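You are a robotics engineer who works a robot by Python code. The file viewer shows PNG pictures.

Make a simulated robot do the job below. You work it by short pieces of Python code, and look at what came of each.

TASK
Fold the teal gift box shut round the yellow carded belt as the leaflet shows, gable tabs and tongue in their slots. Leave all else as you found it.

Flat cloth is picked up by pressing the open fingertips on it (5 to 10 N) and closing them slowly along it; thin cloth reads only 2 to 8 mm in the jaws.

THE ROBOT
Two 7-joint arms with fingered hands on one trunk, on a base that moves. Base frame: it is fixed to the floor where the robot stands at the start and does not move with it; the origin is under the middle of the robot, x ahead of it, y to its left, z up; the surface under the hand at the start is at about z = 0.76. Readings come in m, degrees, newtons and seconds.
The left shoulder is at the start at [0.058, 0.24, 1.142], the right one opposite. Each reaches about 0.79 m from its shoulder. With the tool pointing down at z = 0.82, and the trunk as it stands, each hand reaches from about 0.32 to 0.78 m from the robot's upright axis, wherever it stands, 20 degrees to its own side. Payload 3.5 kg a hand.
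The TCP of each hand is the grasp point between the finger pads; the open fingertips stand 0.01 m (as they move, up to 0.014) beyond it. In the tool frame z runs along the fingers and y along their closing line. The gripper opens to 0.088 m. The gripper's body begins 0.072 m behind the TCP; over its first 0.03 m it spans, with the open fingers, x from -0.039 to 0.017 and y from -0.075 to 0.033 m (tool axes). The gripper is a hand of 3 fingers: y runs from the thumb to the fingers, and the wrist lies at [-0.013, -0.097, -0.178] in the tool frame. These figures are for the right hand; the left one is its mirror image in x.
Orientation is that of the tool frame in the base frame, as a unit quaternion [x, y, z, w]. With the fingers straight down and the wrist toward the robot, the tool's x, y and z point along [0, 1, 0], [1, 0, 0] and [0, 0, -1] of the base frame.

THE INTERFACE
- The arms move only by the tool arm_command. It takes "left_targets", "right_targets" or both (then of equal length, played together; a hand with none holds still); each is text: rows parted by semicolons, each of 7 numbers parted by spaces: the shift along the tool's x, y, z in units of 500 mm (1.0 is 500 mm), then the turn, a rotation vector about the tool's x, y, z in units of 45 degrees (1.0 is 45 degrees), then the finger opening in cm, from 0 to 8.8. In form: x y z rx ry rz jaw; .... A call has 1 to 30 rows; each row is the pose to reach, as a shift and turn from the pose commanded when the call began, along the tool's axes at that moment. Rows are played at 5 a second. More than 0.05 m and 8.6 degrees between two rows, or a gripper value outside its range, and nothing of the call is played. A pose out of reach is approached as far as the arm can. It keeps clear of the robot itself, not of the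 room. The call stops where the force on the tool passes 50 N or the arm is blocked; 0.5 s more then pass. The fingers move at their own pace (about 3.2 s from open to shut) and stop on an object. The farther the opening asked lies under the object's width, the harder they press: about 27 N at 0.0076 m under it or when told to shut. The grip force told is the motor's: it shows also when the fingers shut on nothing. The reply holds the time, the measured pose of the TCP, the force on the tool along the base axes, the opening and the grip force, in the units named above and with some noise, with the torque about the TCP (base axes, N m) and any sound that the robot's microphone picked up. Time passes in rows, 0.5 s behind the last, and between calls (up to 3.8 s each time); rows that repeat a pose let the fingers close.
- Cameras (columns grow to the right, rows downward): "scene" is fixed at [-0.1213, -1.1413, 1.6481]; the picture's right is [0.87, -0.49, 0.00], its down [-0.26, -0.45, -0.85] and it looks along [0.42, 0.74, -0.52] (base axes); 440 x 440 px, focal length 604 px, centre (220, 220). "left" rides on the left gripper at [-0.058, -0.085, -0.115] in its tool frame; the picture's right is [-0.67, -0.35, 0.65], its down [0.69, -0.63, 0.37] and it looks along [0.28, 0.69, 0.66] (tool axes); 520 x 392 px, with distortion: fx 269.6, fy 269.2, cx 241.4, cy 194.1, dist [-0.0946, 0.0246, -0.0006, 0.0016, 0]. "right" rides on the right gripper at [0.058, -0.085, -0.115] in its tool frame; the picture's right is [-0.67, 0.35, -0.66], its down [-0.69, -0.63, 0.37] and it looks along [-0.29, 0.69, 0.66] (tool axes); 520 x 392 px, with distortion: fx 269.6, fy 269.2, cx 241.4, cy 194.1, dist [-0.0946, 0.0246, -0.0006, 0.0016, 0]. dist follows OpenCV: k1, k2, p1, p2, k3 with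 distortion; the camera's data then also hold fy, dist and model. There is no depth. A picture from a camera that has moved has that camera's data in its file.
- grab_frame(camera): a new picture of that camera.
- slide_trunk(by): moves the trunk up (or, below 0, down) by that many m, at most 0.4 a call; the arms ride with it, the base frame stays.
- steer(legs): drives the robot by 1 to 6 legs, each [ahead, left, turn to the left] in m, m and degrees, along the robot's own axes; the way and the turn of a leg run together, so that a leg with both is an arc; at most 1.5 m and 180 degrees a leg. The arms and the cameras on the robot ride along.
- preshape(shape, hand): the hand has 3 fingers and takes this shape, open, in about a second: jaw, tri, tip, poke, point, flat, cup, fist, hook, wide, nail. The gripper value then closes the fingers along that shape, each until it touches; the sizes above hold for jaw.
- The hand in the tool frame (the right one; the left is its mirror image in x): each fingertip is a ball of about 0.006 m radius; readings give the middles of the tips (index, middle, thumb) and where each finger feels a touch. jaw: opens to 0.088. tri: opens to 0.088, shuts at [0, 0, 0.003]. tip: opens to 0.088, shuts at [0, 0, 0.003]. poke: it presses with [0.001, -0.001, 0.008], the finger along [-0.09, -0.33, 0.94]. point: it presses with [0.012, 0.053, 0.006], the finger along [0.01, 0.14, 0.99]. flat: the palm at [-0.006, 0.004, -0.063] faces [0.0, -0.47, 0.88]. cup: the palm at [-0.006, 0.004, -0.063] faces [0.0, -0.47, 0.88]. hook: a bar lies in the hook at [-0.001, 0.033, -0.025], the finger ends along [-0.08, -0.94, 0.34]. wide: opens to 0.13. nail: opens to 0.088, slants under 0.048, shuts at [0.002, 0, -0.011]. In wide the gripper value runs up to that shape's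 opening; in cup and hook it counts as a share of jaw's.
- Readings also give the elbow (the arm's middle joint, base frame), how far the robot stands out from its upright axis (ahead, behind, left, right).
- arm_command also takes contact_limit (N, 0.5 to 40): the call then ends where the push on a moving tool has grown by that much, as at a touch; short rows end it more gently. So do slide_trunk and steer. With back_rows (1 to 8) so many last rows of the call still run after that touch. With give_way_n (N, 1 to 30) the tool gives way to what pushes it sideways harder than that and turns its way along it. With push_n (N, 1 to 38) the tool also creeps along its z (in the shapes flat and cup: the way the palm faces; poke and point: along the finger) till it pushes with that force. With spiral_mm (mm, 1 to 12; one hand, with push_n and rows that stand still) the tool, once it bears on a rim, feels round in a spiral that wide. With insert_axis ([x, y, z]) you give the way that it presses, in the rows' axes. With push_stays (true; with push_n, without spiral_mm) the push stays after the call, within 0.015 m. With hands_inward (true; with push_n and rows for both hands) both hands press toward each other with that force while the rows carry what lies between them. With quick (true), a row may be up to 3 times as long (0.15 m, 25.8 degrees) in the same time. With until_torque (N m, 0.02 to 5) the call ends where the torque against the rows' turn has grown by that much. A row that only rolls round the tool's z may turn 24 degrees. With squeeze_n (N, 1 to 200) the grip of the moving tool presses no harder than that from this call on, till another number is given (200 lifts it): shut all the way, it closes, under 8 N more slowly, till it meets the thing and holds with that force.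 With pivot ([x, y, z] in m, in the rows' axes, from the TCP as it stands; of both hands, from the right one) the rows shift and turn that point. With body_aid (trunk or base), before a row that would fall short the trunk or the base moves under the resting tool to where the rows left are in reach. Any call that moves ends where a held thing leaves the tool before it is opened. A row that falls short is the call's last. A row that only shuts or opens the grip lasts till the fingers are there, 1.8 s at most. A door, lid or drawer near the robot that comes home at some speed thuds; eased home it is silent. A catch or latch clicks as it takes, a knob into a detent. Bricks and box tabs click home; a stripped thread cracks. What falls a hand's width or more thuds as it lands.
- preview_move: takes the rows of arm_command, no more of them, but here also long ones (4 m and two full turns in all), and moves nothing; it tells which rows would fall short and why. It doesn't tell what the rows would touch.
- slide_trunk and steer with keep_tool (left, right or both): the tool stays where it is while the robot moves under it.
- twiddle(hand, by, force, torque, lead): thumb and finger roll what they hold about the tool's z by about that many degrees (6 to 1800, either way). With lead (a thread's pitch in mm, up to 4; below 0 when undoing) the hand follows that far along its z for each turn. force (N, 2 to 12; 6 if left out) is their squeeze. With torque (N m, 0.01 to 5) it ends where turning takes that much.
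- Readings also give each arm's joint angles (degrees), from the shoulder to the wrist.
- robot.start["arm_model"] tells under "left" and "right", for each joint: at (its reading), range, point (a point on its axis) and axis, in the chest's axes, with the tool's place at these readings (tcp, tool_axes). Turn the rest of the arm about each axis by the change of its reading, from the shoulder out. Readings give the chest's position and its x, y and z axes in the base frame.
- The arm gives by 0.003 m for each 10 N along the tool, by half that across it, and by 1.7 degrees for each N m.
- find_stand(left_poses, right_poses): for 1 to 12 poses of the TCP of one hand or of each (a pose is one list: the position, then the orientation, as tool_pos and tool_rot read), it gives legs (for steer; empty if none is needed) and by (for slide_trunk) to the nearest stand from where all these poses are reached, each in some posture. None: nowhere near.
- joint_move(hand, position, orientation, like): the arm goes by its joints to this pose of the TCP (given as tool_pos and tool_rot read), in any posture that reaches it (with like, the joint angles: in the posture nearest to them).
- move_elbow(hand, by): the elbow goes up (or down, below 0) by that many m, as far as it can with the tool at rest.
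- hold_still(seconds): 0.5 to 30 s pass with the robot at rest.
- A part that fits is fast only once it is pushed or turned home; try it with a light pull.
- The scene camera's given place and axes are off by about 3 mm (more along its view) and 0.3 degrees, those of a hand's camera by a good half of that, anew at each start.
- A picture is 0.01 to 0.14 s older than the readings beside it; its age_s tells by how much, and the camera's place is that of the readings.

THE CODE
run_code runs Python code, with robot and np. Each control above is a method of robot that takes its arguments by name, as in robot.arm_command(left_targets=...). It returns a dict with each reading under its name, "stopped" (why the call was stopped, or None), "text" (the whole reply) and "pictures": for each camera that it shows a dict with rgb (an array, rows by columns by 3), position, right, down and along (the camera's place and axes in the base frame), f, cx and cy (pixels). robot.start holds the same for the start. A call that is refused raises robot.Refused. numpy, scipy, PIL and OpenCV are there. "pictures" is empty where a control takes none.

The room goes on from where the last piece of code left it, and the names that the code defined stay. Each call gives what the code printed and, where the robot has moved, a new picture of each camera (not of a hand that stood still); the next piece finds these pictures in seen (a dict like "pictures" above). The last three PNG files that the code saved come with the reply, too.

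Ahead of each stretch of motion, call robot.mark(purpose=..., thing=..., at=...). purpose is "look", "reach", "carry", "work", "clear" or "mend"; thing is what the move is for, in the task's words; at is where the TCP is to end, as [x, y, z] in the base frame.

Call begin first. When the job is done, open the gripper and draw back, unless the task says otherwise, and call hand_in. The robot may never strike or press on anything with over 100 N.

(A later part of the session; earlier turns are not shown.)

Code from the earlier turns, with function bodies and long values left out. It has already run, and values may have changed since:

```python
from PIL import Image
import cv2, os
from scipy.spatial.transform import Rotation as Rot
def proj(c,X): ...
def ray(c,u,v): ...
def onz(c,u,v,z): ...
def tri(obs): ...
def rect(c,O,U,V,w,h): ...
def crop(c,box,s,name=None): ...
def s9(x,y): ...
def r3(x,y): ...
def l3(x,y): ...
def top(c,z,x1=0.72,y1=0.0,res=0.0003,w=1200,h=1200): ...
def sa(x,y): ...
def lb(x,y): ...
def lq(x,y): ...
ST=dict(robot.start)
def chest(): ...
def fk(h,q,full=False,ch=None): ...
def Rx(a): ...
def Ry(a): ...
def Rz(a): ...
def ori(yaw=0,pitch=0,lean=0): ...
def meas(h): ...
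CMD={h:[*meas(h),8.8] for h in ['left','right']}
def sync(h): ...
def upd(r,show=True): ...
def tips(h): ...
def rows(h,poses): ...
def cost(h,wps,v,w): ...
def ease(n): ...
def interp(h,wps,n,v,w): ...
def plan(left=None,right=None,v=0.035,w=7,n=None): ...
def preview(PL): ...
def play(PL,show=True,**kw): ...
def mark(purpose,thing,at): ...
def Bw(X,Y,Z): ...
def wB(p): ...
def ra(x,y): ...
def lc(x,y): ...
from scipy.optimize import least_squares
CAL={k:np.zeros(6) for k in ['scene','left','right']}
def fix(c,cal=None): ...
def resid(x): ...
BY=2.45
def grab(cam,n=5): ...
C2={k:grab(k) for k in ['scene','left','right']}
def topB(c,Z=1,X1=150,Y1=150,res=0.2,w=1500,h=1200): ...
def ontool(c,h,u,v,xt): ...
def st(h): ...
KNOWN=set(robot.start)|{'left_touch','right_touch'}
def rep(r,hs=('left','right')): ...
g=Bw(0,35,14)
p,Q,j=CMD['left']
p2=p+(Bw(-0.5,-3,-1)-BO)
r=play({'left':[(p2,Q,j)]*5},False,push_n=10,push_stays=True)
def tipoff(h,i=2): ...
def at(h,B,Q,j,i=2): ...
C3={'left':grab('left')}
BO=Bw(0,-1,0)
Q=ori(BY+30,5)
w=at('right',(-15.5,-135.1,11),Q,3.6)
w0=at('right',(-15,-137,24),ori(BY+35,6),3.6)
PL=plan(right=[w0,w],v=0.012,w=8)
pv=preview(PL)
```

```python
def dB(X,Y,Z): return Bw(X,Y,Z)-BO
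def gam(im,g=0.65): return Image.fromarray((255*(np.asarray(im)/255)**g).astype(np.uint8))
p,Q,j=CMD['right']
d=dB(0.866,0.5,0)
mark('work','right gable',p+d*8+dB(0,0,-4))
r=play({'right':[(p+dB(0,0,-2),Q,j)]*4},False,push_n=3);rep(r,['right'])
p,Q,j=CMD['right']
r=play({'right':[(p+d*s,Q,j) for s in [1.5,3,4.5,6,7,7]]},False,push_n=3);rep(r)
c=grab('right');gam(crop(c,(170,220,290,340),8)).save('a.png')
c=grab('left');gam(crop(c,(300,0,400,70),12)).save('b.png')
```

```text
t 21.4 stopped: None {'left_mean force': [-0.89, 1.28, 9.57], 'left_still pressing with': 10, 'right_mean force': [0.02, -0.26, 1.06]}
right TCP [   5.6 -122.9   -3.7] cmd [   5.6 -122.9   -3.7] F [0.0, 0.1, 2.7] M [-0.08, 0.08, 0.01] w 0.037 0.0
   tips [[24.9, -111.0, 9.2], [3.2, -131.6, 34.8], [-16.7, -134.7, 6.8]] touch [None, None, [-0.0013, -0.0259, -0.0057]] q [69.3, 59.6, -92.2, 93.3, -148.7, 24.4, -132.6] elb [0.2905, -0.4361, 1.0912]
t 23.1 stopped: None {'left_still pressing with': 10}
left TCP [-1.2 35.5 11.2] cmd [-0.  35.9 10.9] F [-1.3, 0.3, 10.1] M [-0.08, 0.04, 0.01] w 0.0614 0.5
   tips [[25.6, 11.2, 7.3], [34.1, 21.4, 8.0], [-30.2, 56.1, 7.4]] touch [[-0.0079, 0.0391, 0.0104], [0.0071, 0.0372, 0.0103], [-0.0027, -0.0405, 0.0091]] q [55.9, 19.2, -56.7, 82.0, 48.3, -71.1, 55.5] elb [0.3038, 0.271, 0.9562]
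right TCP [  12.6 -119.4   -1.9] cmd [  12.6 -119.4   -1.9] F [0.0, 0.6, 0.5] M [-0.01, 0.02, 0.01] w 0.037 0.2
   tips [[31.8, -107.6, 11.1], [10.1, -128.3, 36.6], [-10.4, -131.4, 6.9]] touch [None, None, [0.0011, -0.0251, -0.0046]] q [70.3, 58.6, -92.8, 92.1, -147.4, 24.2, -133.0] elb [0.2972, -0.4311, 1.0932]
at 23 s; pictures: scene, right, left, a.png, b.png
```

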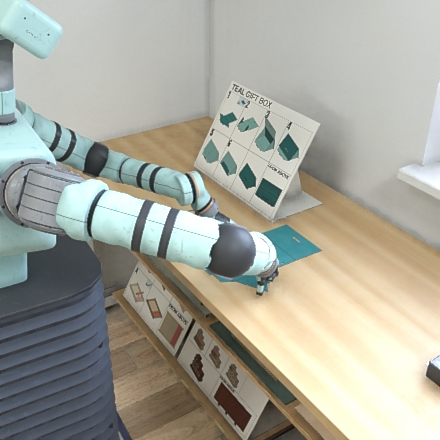

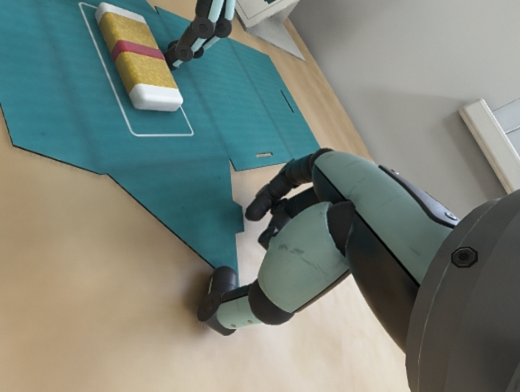

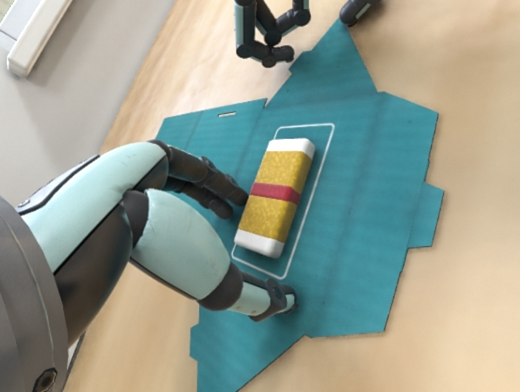

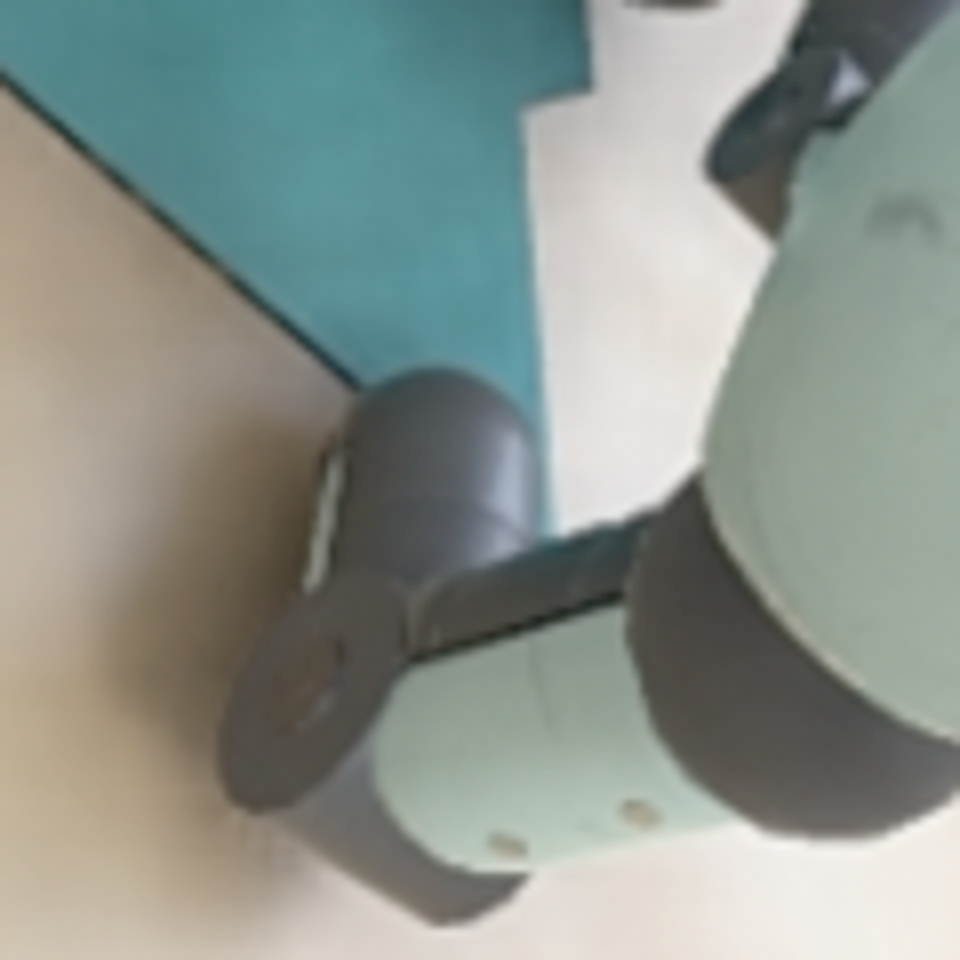

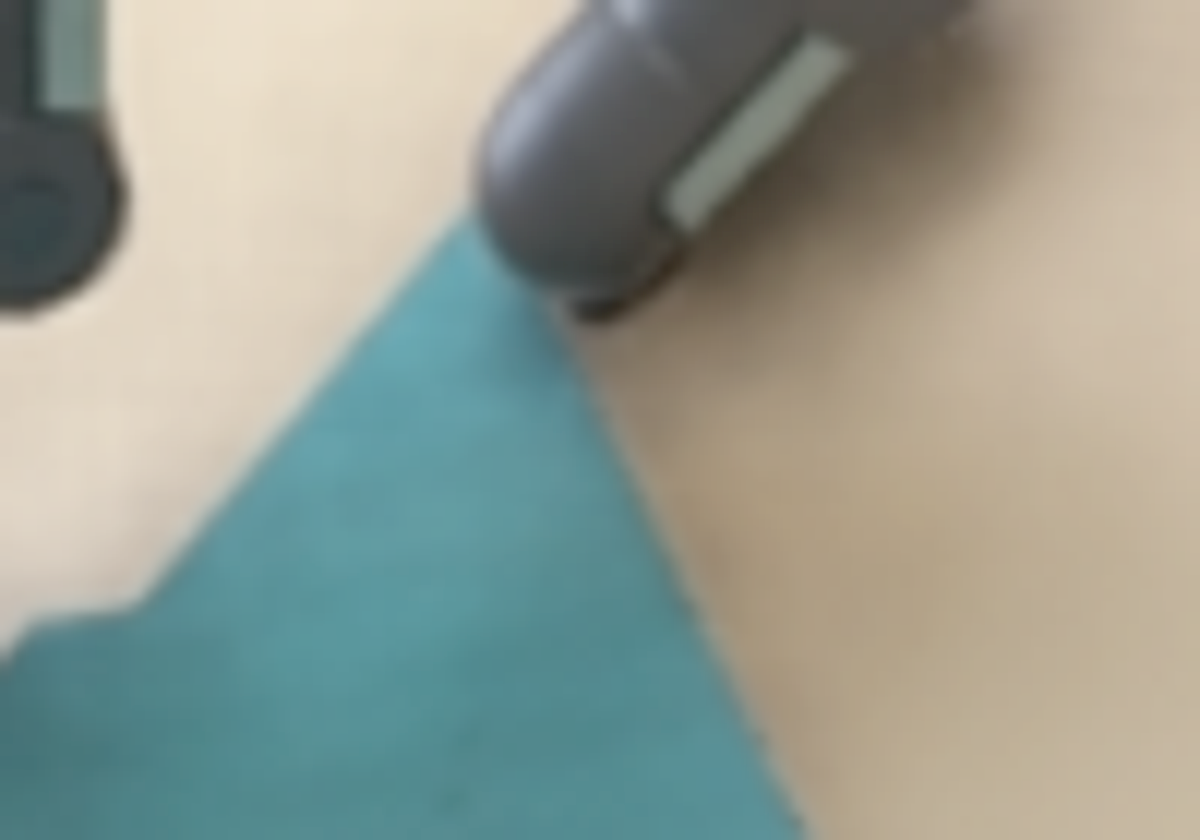

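```python
p,Q,j=CMD['right']
r=play({'right':[(p+d*s,Q,j) for s in [0,0.3,1,2,3,4,4,4]]},False,push_n=3,push_stays=True);rep(r)
c=grab('right');gam(crop(c,(170,220,290,340),8)).save('a.png')
c=grab('left');gam(crop(c,(300,0,400,70),12)).save('b.png')
```

```text
t 24.9 stopped: None {'left_mean force': [0.0, 1.01, 9.97], 'left_still pressing with': 10, 'right_mean force': [-2.66, -2.83, 4.03], 'right_still pressing with': 3}
left TCP [-1.  35.7 11.2] cmd [-0.  35.9 10.9] F [-0.8, 0.3, 10.6] M [-0.05, -0.01, 0.04] w 0.0621 1.0
   tips [[25.9, 11.4, 7.3], [34.6, 23.5, 8.2], [-30.0, 56.3, 7.4]] touch [[-0.0086, 0.0388, 0.0109], [0.0067, 0.0369, 0.0098], [-0.0041, -0.0394, 0.0085]] q [55.9, 19.2, -56.6, 81.9, 48.3, -71.1, 55.5] elb [0.3045, 0.2722, 0.9588]
right TCP [  16.2 -117.5   -1.8] cmd [  16.2 -117.5   -1.8] F [-0.9, -2.7, 1.8] M [-0.05, 0.06, -0.01] w 0.0376 0.0
   tips [[35.5, -105.6, 11.1], [13.9, -126.3, 36.7], [-7.5, -129.9, 6.9]] touch [None, None, [-0.0012, -0.0228, -0.0044]] q [70.9, 58.0, -93.3, 91.1, -146.3, 23.8, -133.4] elb [0.2958, -0.4277, 1.0932]
at 25 s; pictures: scene, right, a.png, b.png
```

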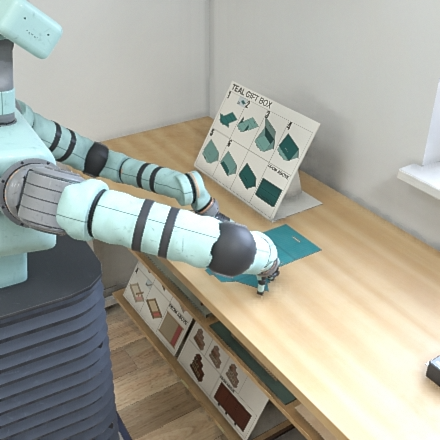

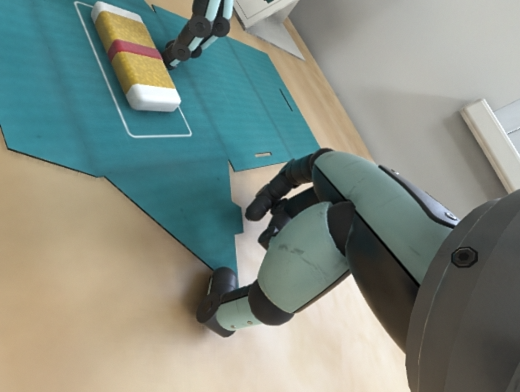

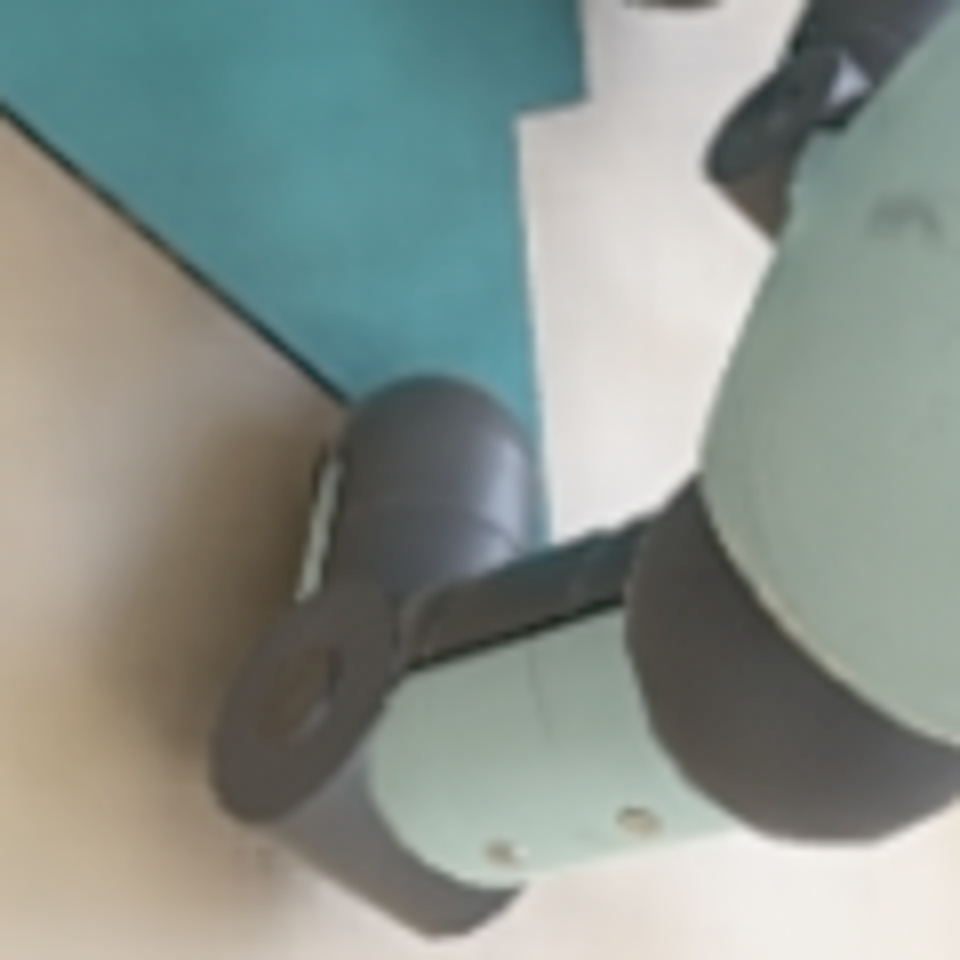

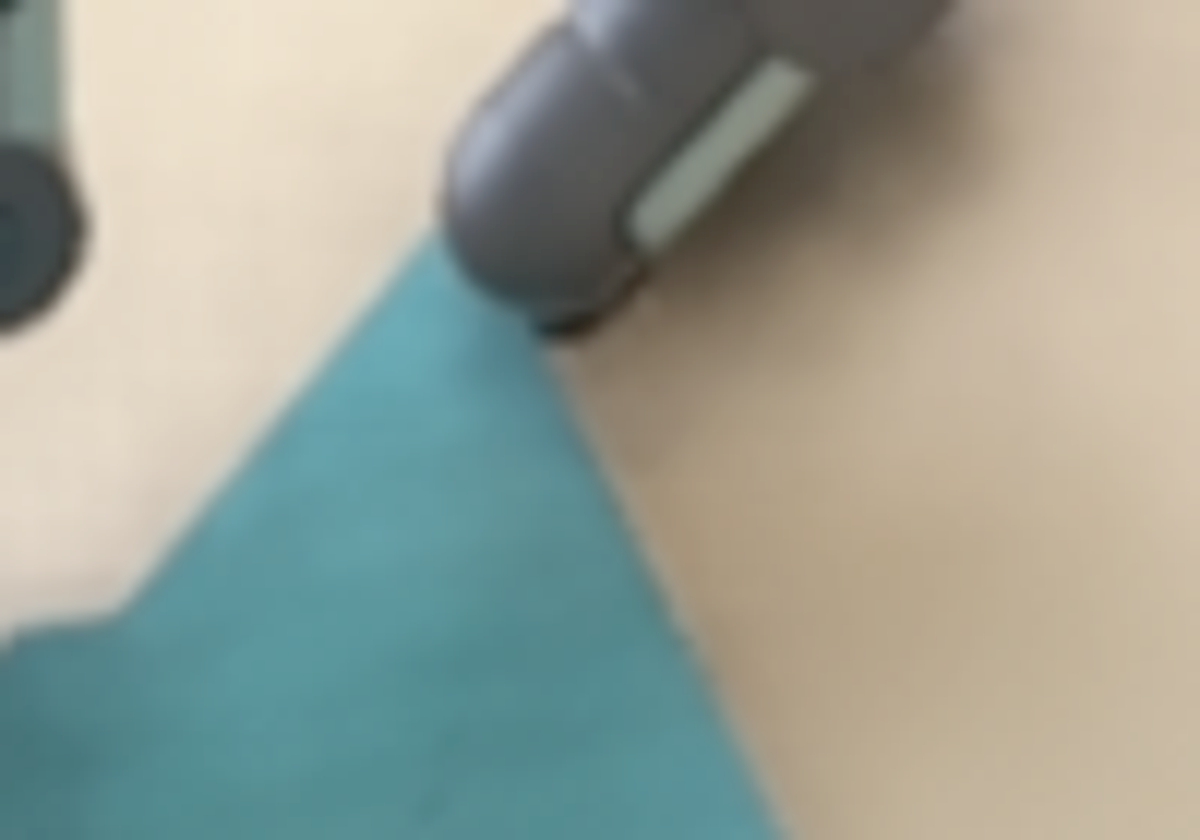

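```python
p,Q,j=CMD['right']
def arcd(r,a): return dB(0,r*(1-np.cos(np.radians(a))),r*np.sin(np.radians(a)))
PL={'right':[(p+arcd(64,a)+d*e,Q,j) for a,e in [(1.5,0.3),(4,0.5),(8,0.6),(12,0.6),(16,0.6),(19,0.6)]]}
mark('work','right gable',PL['right'][-1][0])
r=play(PL,False);rep(r)
c=grab('right');gam(crop(c,(130,160,310,340),5)).save('a.png')
c=grab('left');gam(crop(c,(270,0,420,110),8)).save('b.png')
```

```text
t 26.7 stopped: None {'left_still pressing with': 10}
left TCP [-0.7 35.8 11.2] cmd [-0.  35.9 10.9] F [1.7, 1.1, 10.8] M [-0.03, -0.02, 0.05] w 0.0621 0.5
   tips [[26.7, 11.7, 7.1], [34.9, 23.7, 8.2], [-30.4, 55.6, 8.5]] touch [[-0.0079, 0.0392, 0.0099], [0.0071, 0.037, 0.01], [-0.0036, -0.0406, 0.0086]] q [55.9, 19.2, -56.6, 82.0, 48.2, -71.2, 55.6] elb [0.3045, 0.2722, 0.9588]
right TCP [  15.2 -113.1   18.7] cmd [  16.8 -113.7   19. ] F [-2.2, -1.4, -0.6] M [0.01, 0.0, 0.01] w 0.0371 0.1
   tips [[34.5, -101.2, 31.7], [12.7, -121.9, 57.2], [-8.6, -123.7, 29.0]] touch [None, None, [-0.0001, -0.0205, -0.0042]] q [73.3, 59.6, -93.5, 94.2, -145.3, 25.8, -133.8] elb [0.2987, -0.4286, 1.1056]
at 27 s; pictures: scene, right, a.png, b.png
```

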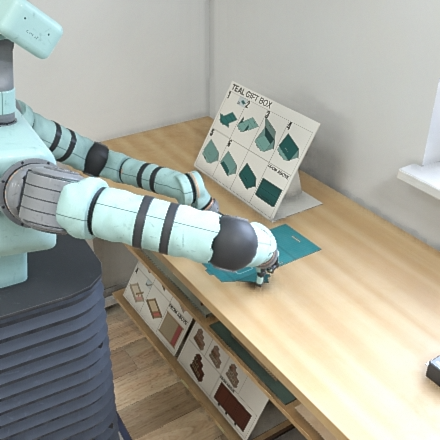

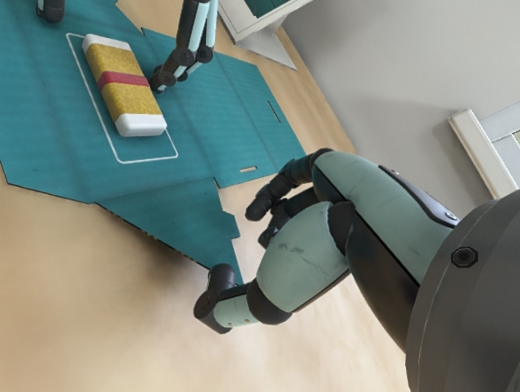

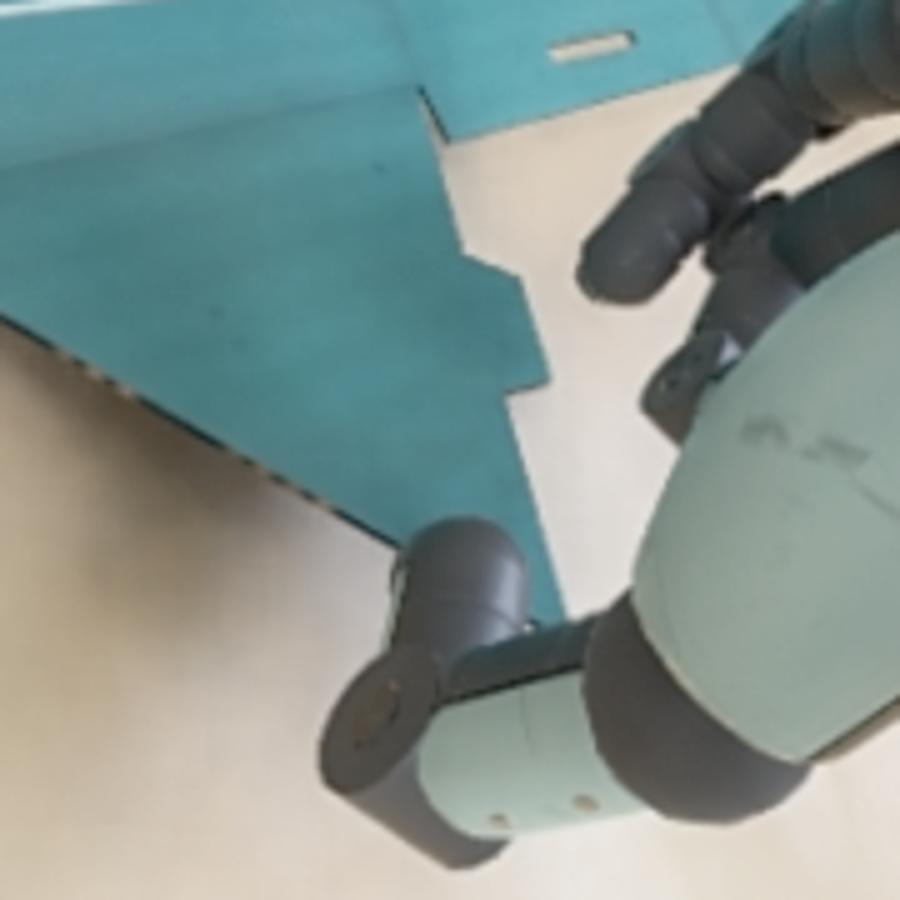

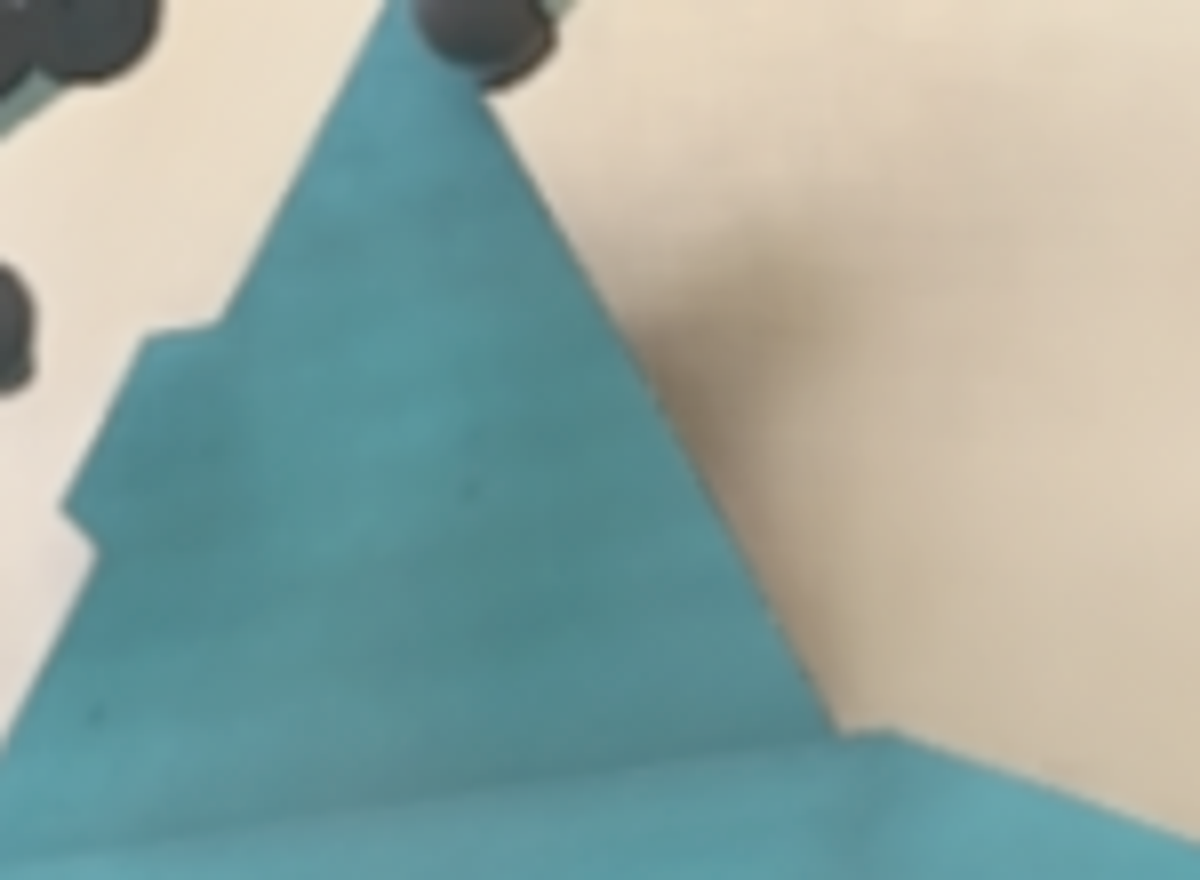

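```python
G=dict(a=65.5,b=45.3,gh=74.3,Lb=90.5,Lf=87.0,W=75.2,fl=28.6,tl=8.2,t=1.2)
BOX=dict(x=0,y=0,yaw=0,gR=20,gL=0,back=0,front=0,flap=0,tong=0)
def panels(s):
    a,b,gh,Lb,Lf,W,fl,tl,t=[G[k] for k in ['a','b','gh','Lb','Lf','W','fl','tl','t']]
    cs=lambda x:(np.cos(np.radians(x)),np.sin(np.radians(x)))
    out={};z0=t*0.6
    out['floor']=[(b,a,z0),(b,-a,z0),(-b,-a,z0),(-b,a,z0)]
    gp=[(-43.0,0.3),(0,gh),(16.3,47.5),(24.8,48.8),(33.2,34.6),(27.6,28.2),(43.6,0.3)]
    for n,sg in [('gR',-1),('gL',1)]:
        c,si=cs(s[n]);out[n]=[(X,sg*(a+r*c),z0+r*si) for X,r in gp]
    c,si=cs(s['back']);fb=lambda r,Y:(b+r*c,Y,z0+r*si)
    out['back']=[fb(0,W),fb(0,-W),fb(Lb,-W),fb(Lb,W)]
    for n,sg in [('sR',-1),('sL',1)]: out[n]=[fb(32.5,sg*63.3),fb(32.5,sg*67.3),fb(58.5,sg*67.3),fb(58.5,sg*63.3)]
    c2,s2=cs(s['back']+s['front']);ff=lambda r,Y:(b+Lb*c+r*c2,Y,z0+Lb*si+r*s2)
    out['front']=[ff(0,W),ff(0,-W),ff(Lf,-W),ff(Lf,W)]
    out['sF']=[ff(59.5,16.5),ff(59.5,-16.5),ff(66,-16.5),ff(66,16.5)]
    c3,s3=cs(s['flap']);fp=lambda r,Y:(-b-r*c3,Y,z0+r*s3)
    out['flap']=[fp(0,a),fp(0,-a),fp(fl,-49.8),fp(fl,49.8)]
    c4,s4=cs(s['flap']+s['tong']);ft=lambda r,Y:(-b-fl*c3-r*c4,Y,z0+fl*s3+r*s4)
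    out['tong']=[ft(0,14.7),ft(0,-14.7),ft(tl,-12),ft(tl,12)]
    M=Rz(BY)@Rz(s['yaw']);o=Bw(s['x'],s['y'],0)
    return {k:np.array(v)/1000@M.T+o for k,v in out.items()}
def show(c,box,sc,name,s=None,g=0.75,only=None,tp=False):
    im=np.ascontiguousarray(np.asarray(gam(crop(c,box,sc),g))).copy();cf=fix(c)
    if s is not None:
        for k,Pn in panels(s).items():
            if only and k not in only: continue
            for i in range(len(Pn)):
                A_,B_=Pn[i],Pn[(i+1)%len(Pn)];n=max(2,int(np.linalg.norm(B_-A_)/0.003))
                X=A_+np.linspace(0,1,n+1)[:,None]*(B_-A_)
                dd=X-cf['position'];ok=dd@cf['along']/np.linalg.norm(dd,axis=1)>0.5
                for q in ((proj(cf,X)+.5-box[:2])*sc)[ok]: cv2.circle(im,(int(q[0]),int(q[1])),2,(255,0,0),-1)
    Image.fromarray(im).save(name)
from scipy.ndimage import map_coordinates
def teal(c):
    a=c['rgb'].astype(float);return (a[...,1]+a[...,2]-2*a[...,0])/(a.sum(-1)+10)
def fit(cams,keys,s0=None,only=None,rng=(8,4,2.5)):
    s=dict(s0 or BOX)
    for R_ in rng:
        M=[];Pn=panels(s)
        for c in cams:
            cf=fix(c);T=teal(c);red=c['rgb'][...,0].astype(float);lum=c['rgb'].astype(float)@[.3,.59,.11];H,Wd=T.shape
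            for k,V in Pn.items():
                if k[0]=='s' or (only and k not in only): continue
                for i in range(len(V)):
                    A_,B_=V[i],V[(i+1)%len(V)];n=max(1,int(np.linalg.norm(B_-A_)/0.004))
                    for f in (np.arange(n)+.5)/n:
                        X=A_+f*(B_-A_);dd=X-cf['position']
                        if dd@cf['along']/np.linalg.norm(dd)<0.55: continue
                        u=proj(cf,X);tn=proj(cf,X+(B_-A_)*1e-3)-u;tn/=np.linalg.norm(tn);nn=np.array([tn[1],-tn[0]])
                        if not(5<u[0]<Wd-6 and 5<u[1]<H-6): continue
                        ts=np.arange(-R_-2,R_+2.01,0.25);q=(u+ts[:,None]*nn)[:,::-1].T
                        tv=map_coordinates(T,q,order=1,mode='nearest');rv=map_coordinates(red,q,order=1,mode='nearest')
                        if tv[0]<tv[-1]: tv,rv,ts=tv[::-1],rv[::-1],ts[::-1]
                        if not(tv[0]>0.33 and tv[-1]<-0.03 and rv[-1]>110): continue
                        k0=np.argmax(rv>(rv[0]+rv[-1])/2)
                        if abs(ts[k0])>R_: continue
                        M.append((cf,k,i,f,u+nn*(ts[k0]+ts[k0-1])/2,nn))
        def rs(x):
            s2=dict(s);s2.update(zip(keys,x));Pn=panels(s2)
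            return np.array([(proj(cf,Pn[k][i]+f*(Pn[k][(i+1)%len(Pn[k])]-Pn[k][i]))-u)@nn for cf,k,i,f,u,nn in M]+list((x-x0)*0.02))
        x0=np.array([s[k] for k in keys],float)
        so=least_squares(rs,x0,loss='soft_l1',f_scale=0.7);s.update(zip(keys,so.x))
    print('fit',{k:round(float(s[k]),2) for k in keys},len(M),'rms',np.sqrt(np.mean(so.fun**2)).round(2))
    return s
cr=grab('right');cl=grab('left')
sR=fit([cr],['x','y','yaw','gR']);sL=fit([cl],['x','y','yaw','gR'])
show(cr,(0,0,360,340),3,'a.png',sR);show(cl,(140,0,480,392),3,'b.png',sL)
```

```text
fit {'x': 4.53, 'y': -1.37, 'yaw': 2.27, 'gR': 12.73} 110 rms 0.85
fit {'x': -0.35, 'y': -0.32, 'yaw': 0.83, 'gR': 21.02} 150 rms 0.85
at 27 s; pictures: a.png, b.png
```

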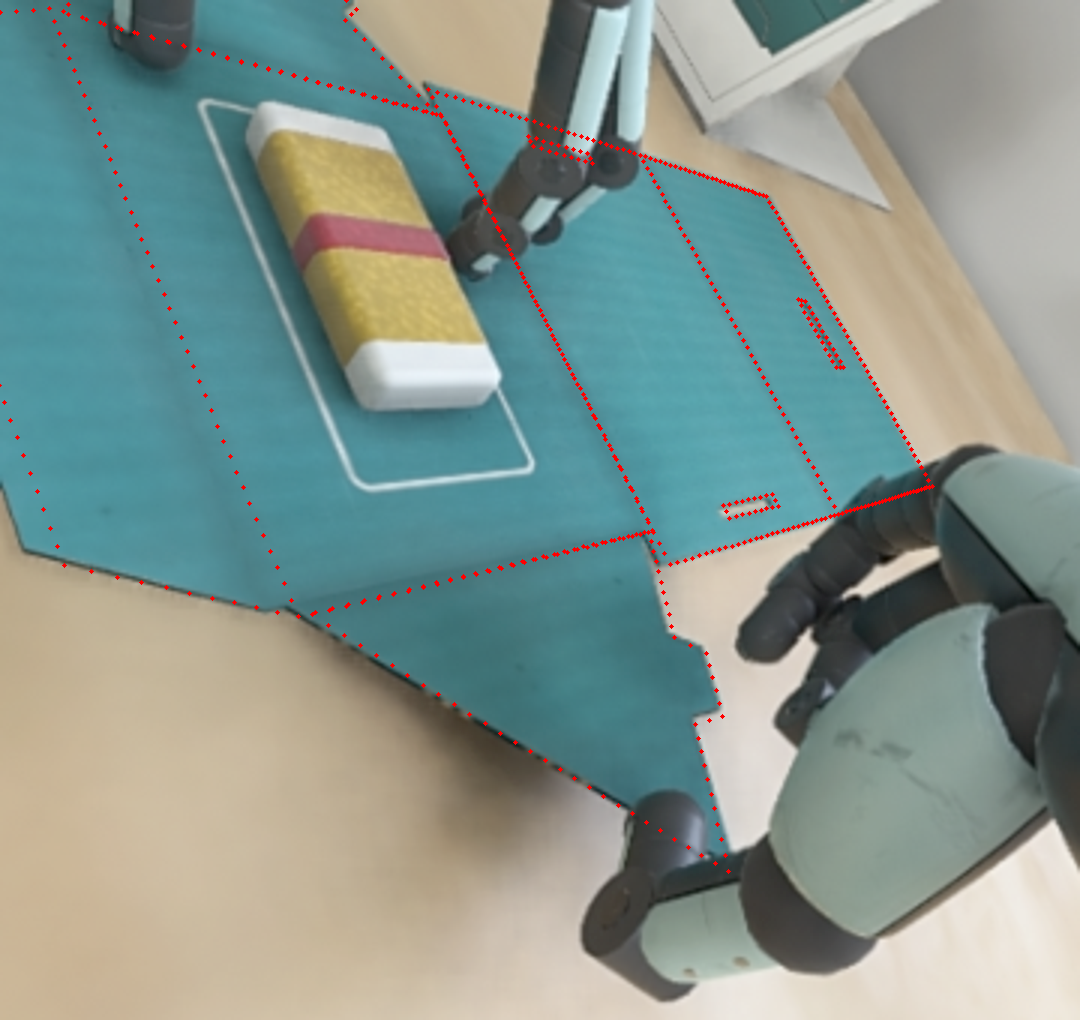

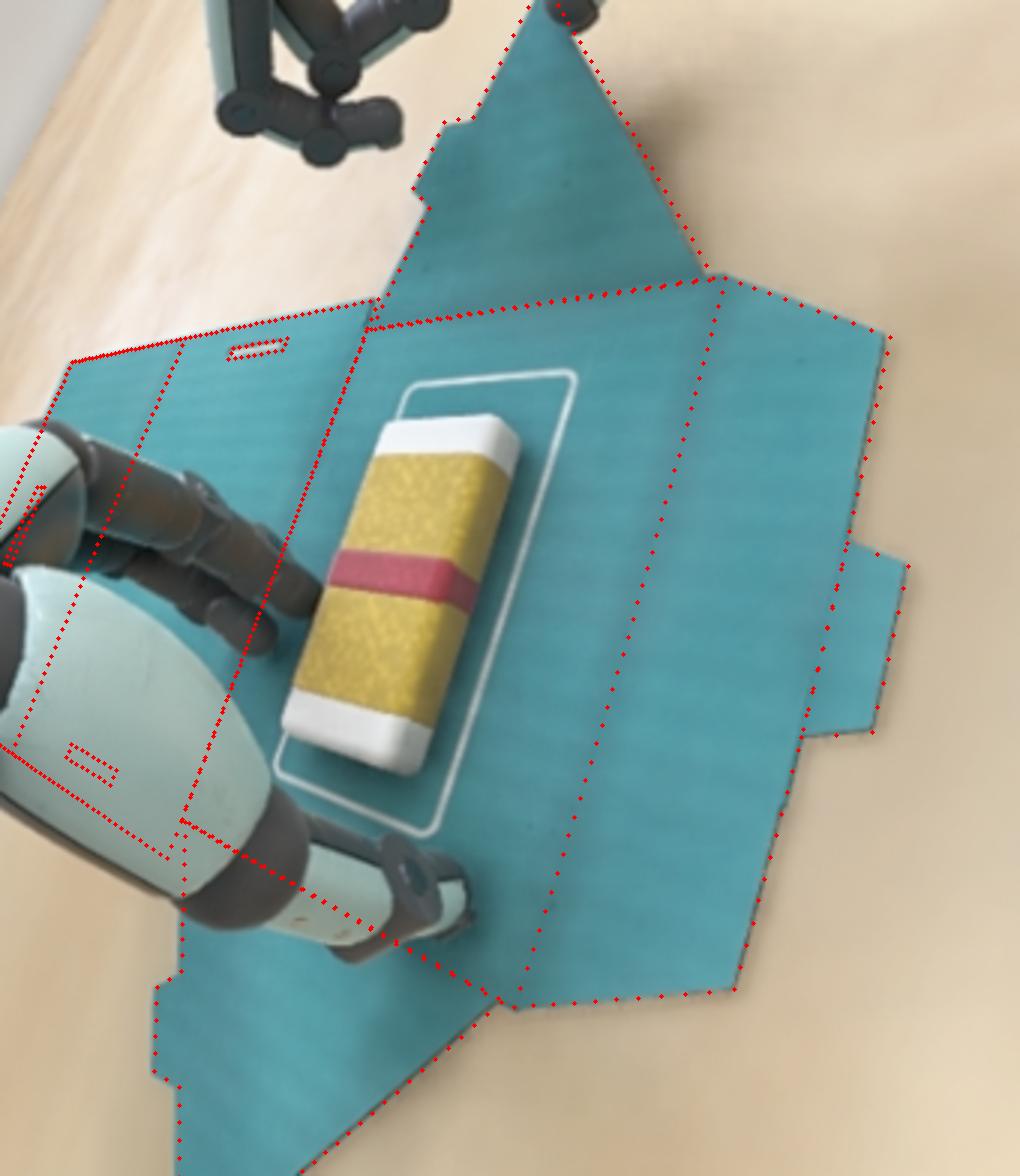

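```python
def pert(c,e):
    M=np.array([c['right'],c['down'],c['along']]).T
    d=dict(c);d['position']=c['position']+M@e[:3]/1000;M=M@Rot.from_rotvec(np.radians(e[3:])).as_matrix()
    d['right'],d['down'],d['along']=M.T;return d
def fix0(c): return pert(c,CAL[c['name']])
def fix(c): return pert(fix0(c),c.get('e',np.zeros(6)))
def truept(c,X):
    a,b=fix0(c),fix(c);Ma=np.array([a['right'],a['down'],a['along']]);Mb=np.array([b['right'],b['down'],b['along']])
    return (np.asarray(X)-a['position'])@Ma.T@Mb+b['position']
def inbox(X,s=None):
    s=s or BOX;return (np.asarray(X)-Bw(s['x'],s['y'],0))@Rz(BY+s['yaw'])*1000
def fit(cams,keys,s0=None,only=None,rng=(8,5,3,2),man=(),pw=0.02):
    s=dict(s0 or BOX);nk=len(keys)
    for R_ in rng:
        M=[];Pn=panels(s)
        for ci,c in enumerate(cams):
            cf=fix(c);T=teal(c);red=c['rgb'][...,0].astype(float);H,Wd=T.shape;m=[]
            for k,V in Pn.items():
                if k[0]=='s' or (only and k not in only): continue
                for i in range(len(V)):
                    A_,B_=V[i],V[(i+1)%len(V)];n=max(1,int(np.linalg.norm(B_-A_)/0.004))
                    for f in (np.arange(n)+.5)/n:
                        X=A_+f*(B_-A_);dd=X-cf['position']
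                        if dd@cf['along']/np.linalg.norm(dd)<0.55: continue
                        u=proj(cf,X);tn=proj(cf,X+(B_-A_)*1e-3)-u;tn/=np.linalg.norm(tn);nn=np.array([tn[1],-tn[0]])
                        if not(3<u[0]<Wd-4 and 3<u[1]<H-4): continue
                        if (proj(cf,V.mean(0))-u)@nn>0: nn=-nn
                        ts=np.arange(-R_-2,R_+2.01,0.25);q=(u+ts[:,None]*nn)[:,::-1].T
                        tv=map_coordinates(T,q,order=1,mode='nearest');rv=map_coordinates(red,q,order=1,mode='nearest')
                        if not(tv[0]>0.33 and tv[-1]<0.02 and rv[-1]>100): continue
                        k0=np.argmax(rv>(rv[0]+rv[-1])/2)
                        if abs(ts[k0])>R_: continue
                        m.append((k,i,f,u+nn*(ts[k0]+ts[k0-1])/2,nn))
            M.append(m)
        def rs(x):
            s2=dict(s);s2.update(zip(keys,x));Pn=panels(s2);out=[(x[:nk]-x0[:nk])*pw]
            for ci,(c,m) in enumerate(zip(cams,M)):
                e=x[nk+6*ci:nk+6*ci+6];cf=pert(fix0(c),e);out.append(e/np.array([1,1,1,.3,.3,.3])*1.5)
                if m:
                    X=np.array([Pn[k][i]+f*(Pn[k][(i+1)%len(Pn[k])]-Pn[k][i]) for k,i,f,u,nn in m])
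                    rr=((proj(cf,X)-np.array([q[3] for q in m]))*np.array([q[4] for q in m])).sum(1)
                    out.append(rr/(1+(rr/0.8)**2)**0.3)
                for cc,k,i,u,v in man:
                    if cc is c: out.append((proj(cf,Pn[k][i])-[u,v])*2)
            return np.concatenate(out)
        x0=np.r_[[s[k] for k in keys],np.concatenate([c.get('e',np.zeros(6)) for c in cams])]
        so=least_squares(rs,x0,diff_step=None);s.update(zip(keys,so.x))
        for ci,c in enumerate(cams): c['e']=so.x[nk+6*ci:nk+6*ci+6]
    print('fit',{k:round(float(s[k]),2) for k in keys},[len(m) for m in M],'rms',np.sqrt(np.mean(so.fun**2)).round(2),[c['e'].round(1).tolist() for c in cams])
    return s
BOX=fit([cl,cr],['x','y','yaw','gR'],sL)
print(inbox(truept(cr,tips('right'))).round(1),inbox(tips('right')).round(1))
print(inbox(truept(cl,tips('left'))).round(1))
show(cr,(0,0,360,340),3,'a.png',BOX);show(cl,(140,0,480,392),3,'b.png',BOX)
```

```text
fit {'x': -0.25, 'y': -0.58, 'yaw': 1.27, 'gR': 18.68} [153, 122] rms 0.38 [[0.5, -0.4, 1.2, -0.1, 0.2, -0.1], [-1.3, -0.2, 0.2, -0.2, -0.1, -0.2]]
[[  31.7 -101.    30.5]
 [   9.6 -121.1   56.1]
 [ -11.8 -122.5   28. ]] [[  32.5 -101.4   31.7]
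 [  10.3 -121.6   57.2]
 [ -11.1 -122.9   29. ]]
[[ 27.4  11.2   5.6]
 [ 35.9  23.    6.8]
 [-28.8  56.2   7.3]]
at 27 s; pictures: a.png, b.png
```

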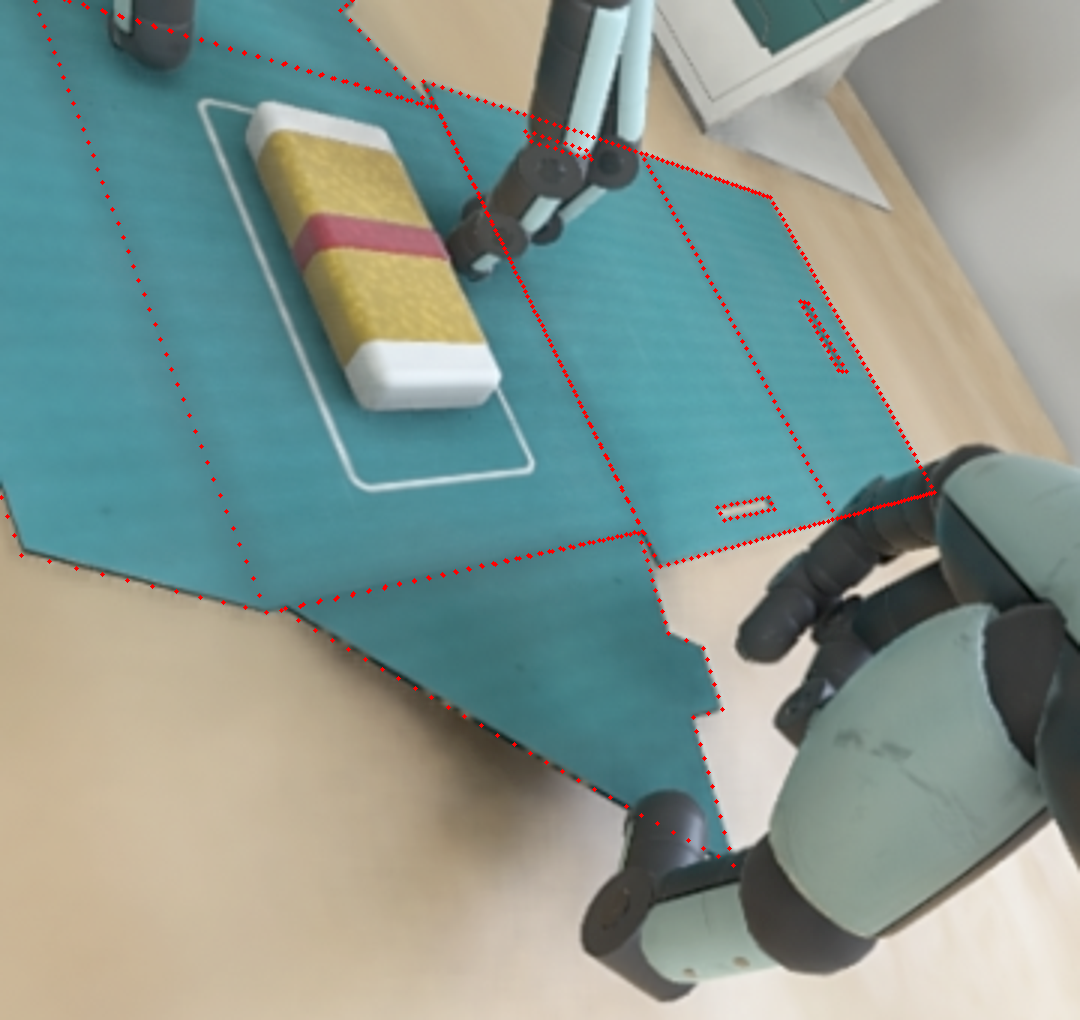

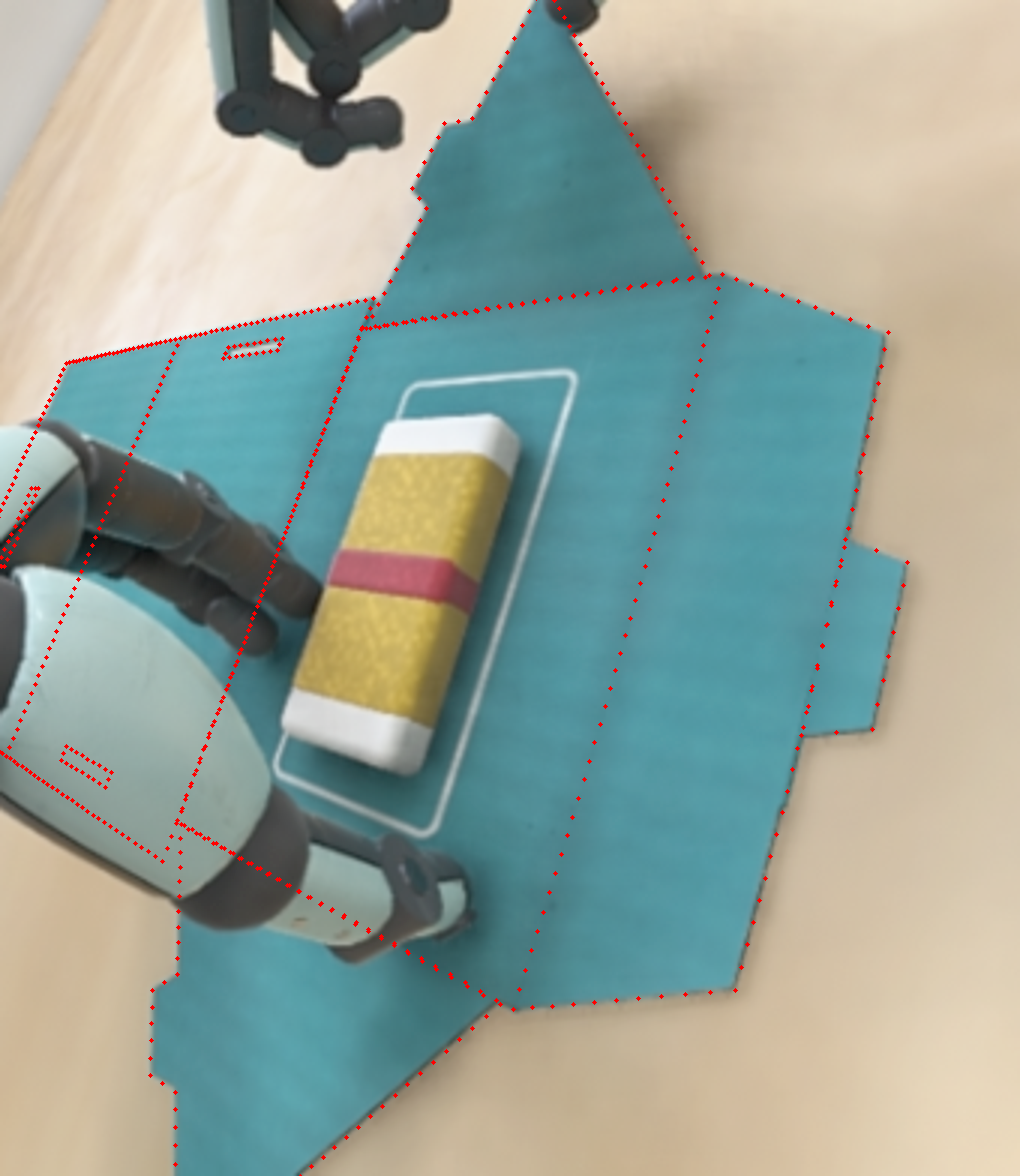

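```python
def rebase():
    global BO,BY
    BO=Bw(BOX['x'],BOX['y'],0);BY=BY+BOX['yaw'];BOX.update(x=0,y=0,yaw=0)
rebase()
p,Q,j=CMD['right']
P_=[p+arcd(60,a)-arcd(60,19) for a in [23,29,36,43,50,55]]
P_+=[P_[-1]+dB(-3,0,0),P_[-1]+dB(-7,-2,0)]
mark('work','right gable',P_[-1])
r=play({'right':[(x,Q,j) for x in P_]},False);rep(r)
cr=grab('right');cl=grab('left')
BOX['gR']=45
show(cr,(0,0,360,360),3,'a.png',BOX);show(cl,(200,0,480,200),4,'b.png',BOX)
```

```text
t 28.7 stopped: None {'left_still pressing with': 10}
left TCP [ 1.  35.3 11.8] cmd [ 1.  36.5 10.9] F [0.9, 0.5, 8.9] M [-0.04, 0.02, 0.02] w 0.0622 0.1
   tips [[26.9, 10.6, 8.0], [36.3, 22.3, 8.8], [-28.2, 55.8, 9.1]] touch [[-0.0082, 0.0405, 0.0102], [0.0071, 0.0381, 0.0098], [-0.0043, -0.0396, 0.0099]] q [55.9, 19.2, -56.6, 82.0, 48.3, -71.2, 55.6] elb [0.3045, 0.2722, 0.9588]
right TCP [  6.5 -93.2  48.8] cmd [  7.5 -93.2  48.7] F [-0.4, 0.7, -0.4] M [-0.01, -0.03, -0.04] w 0.0363 0.1
   tips [[25.9, -81.8, 61.8], [3.7, -102.0, 87.3], [-17.2, -104.3, 57.1]] touch None q [76.4, 61.0, -92.8, 100.2, -146.7, 31.8, -132.8] elb [0.3038, -0.433, 1.1207]
at 29 s; pictures: scene, right, a.png, b.png
```

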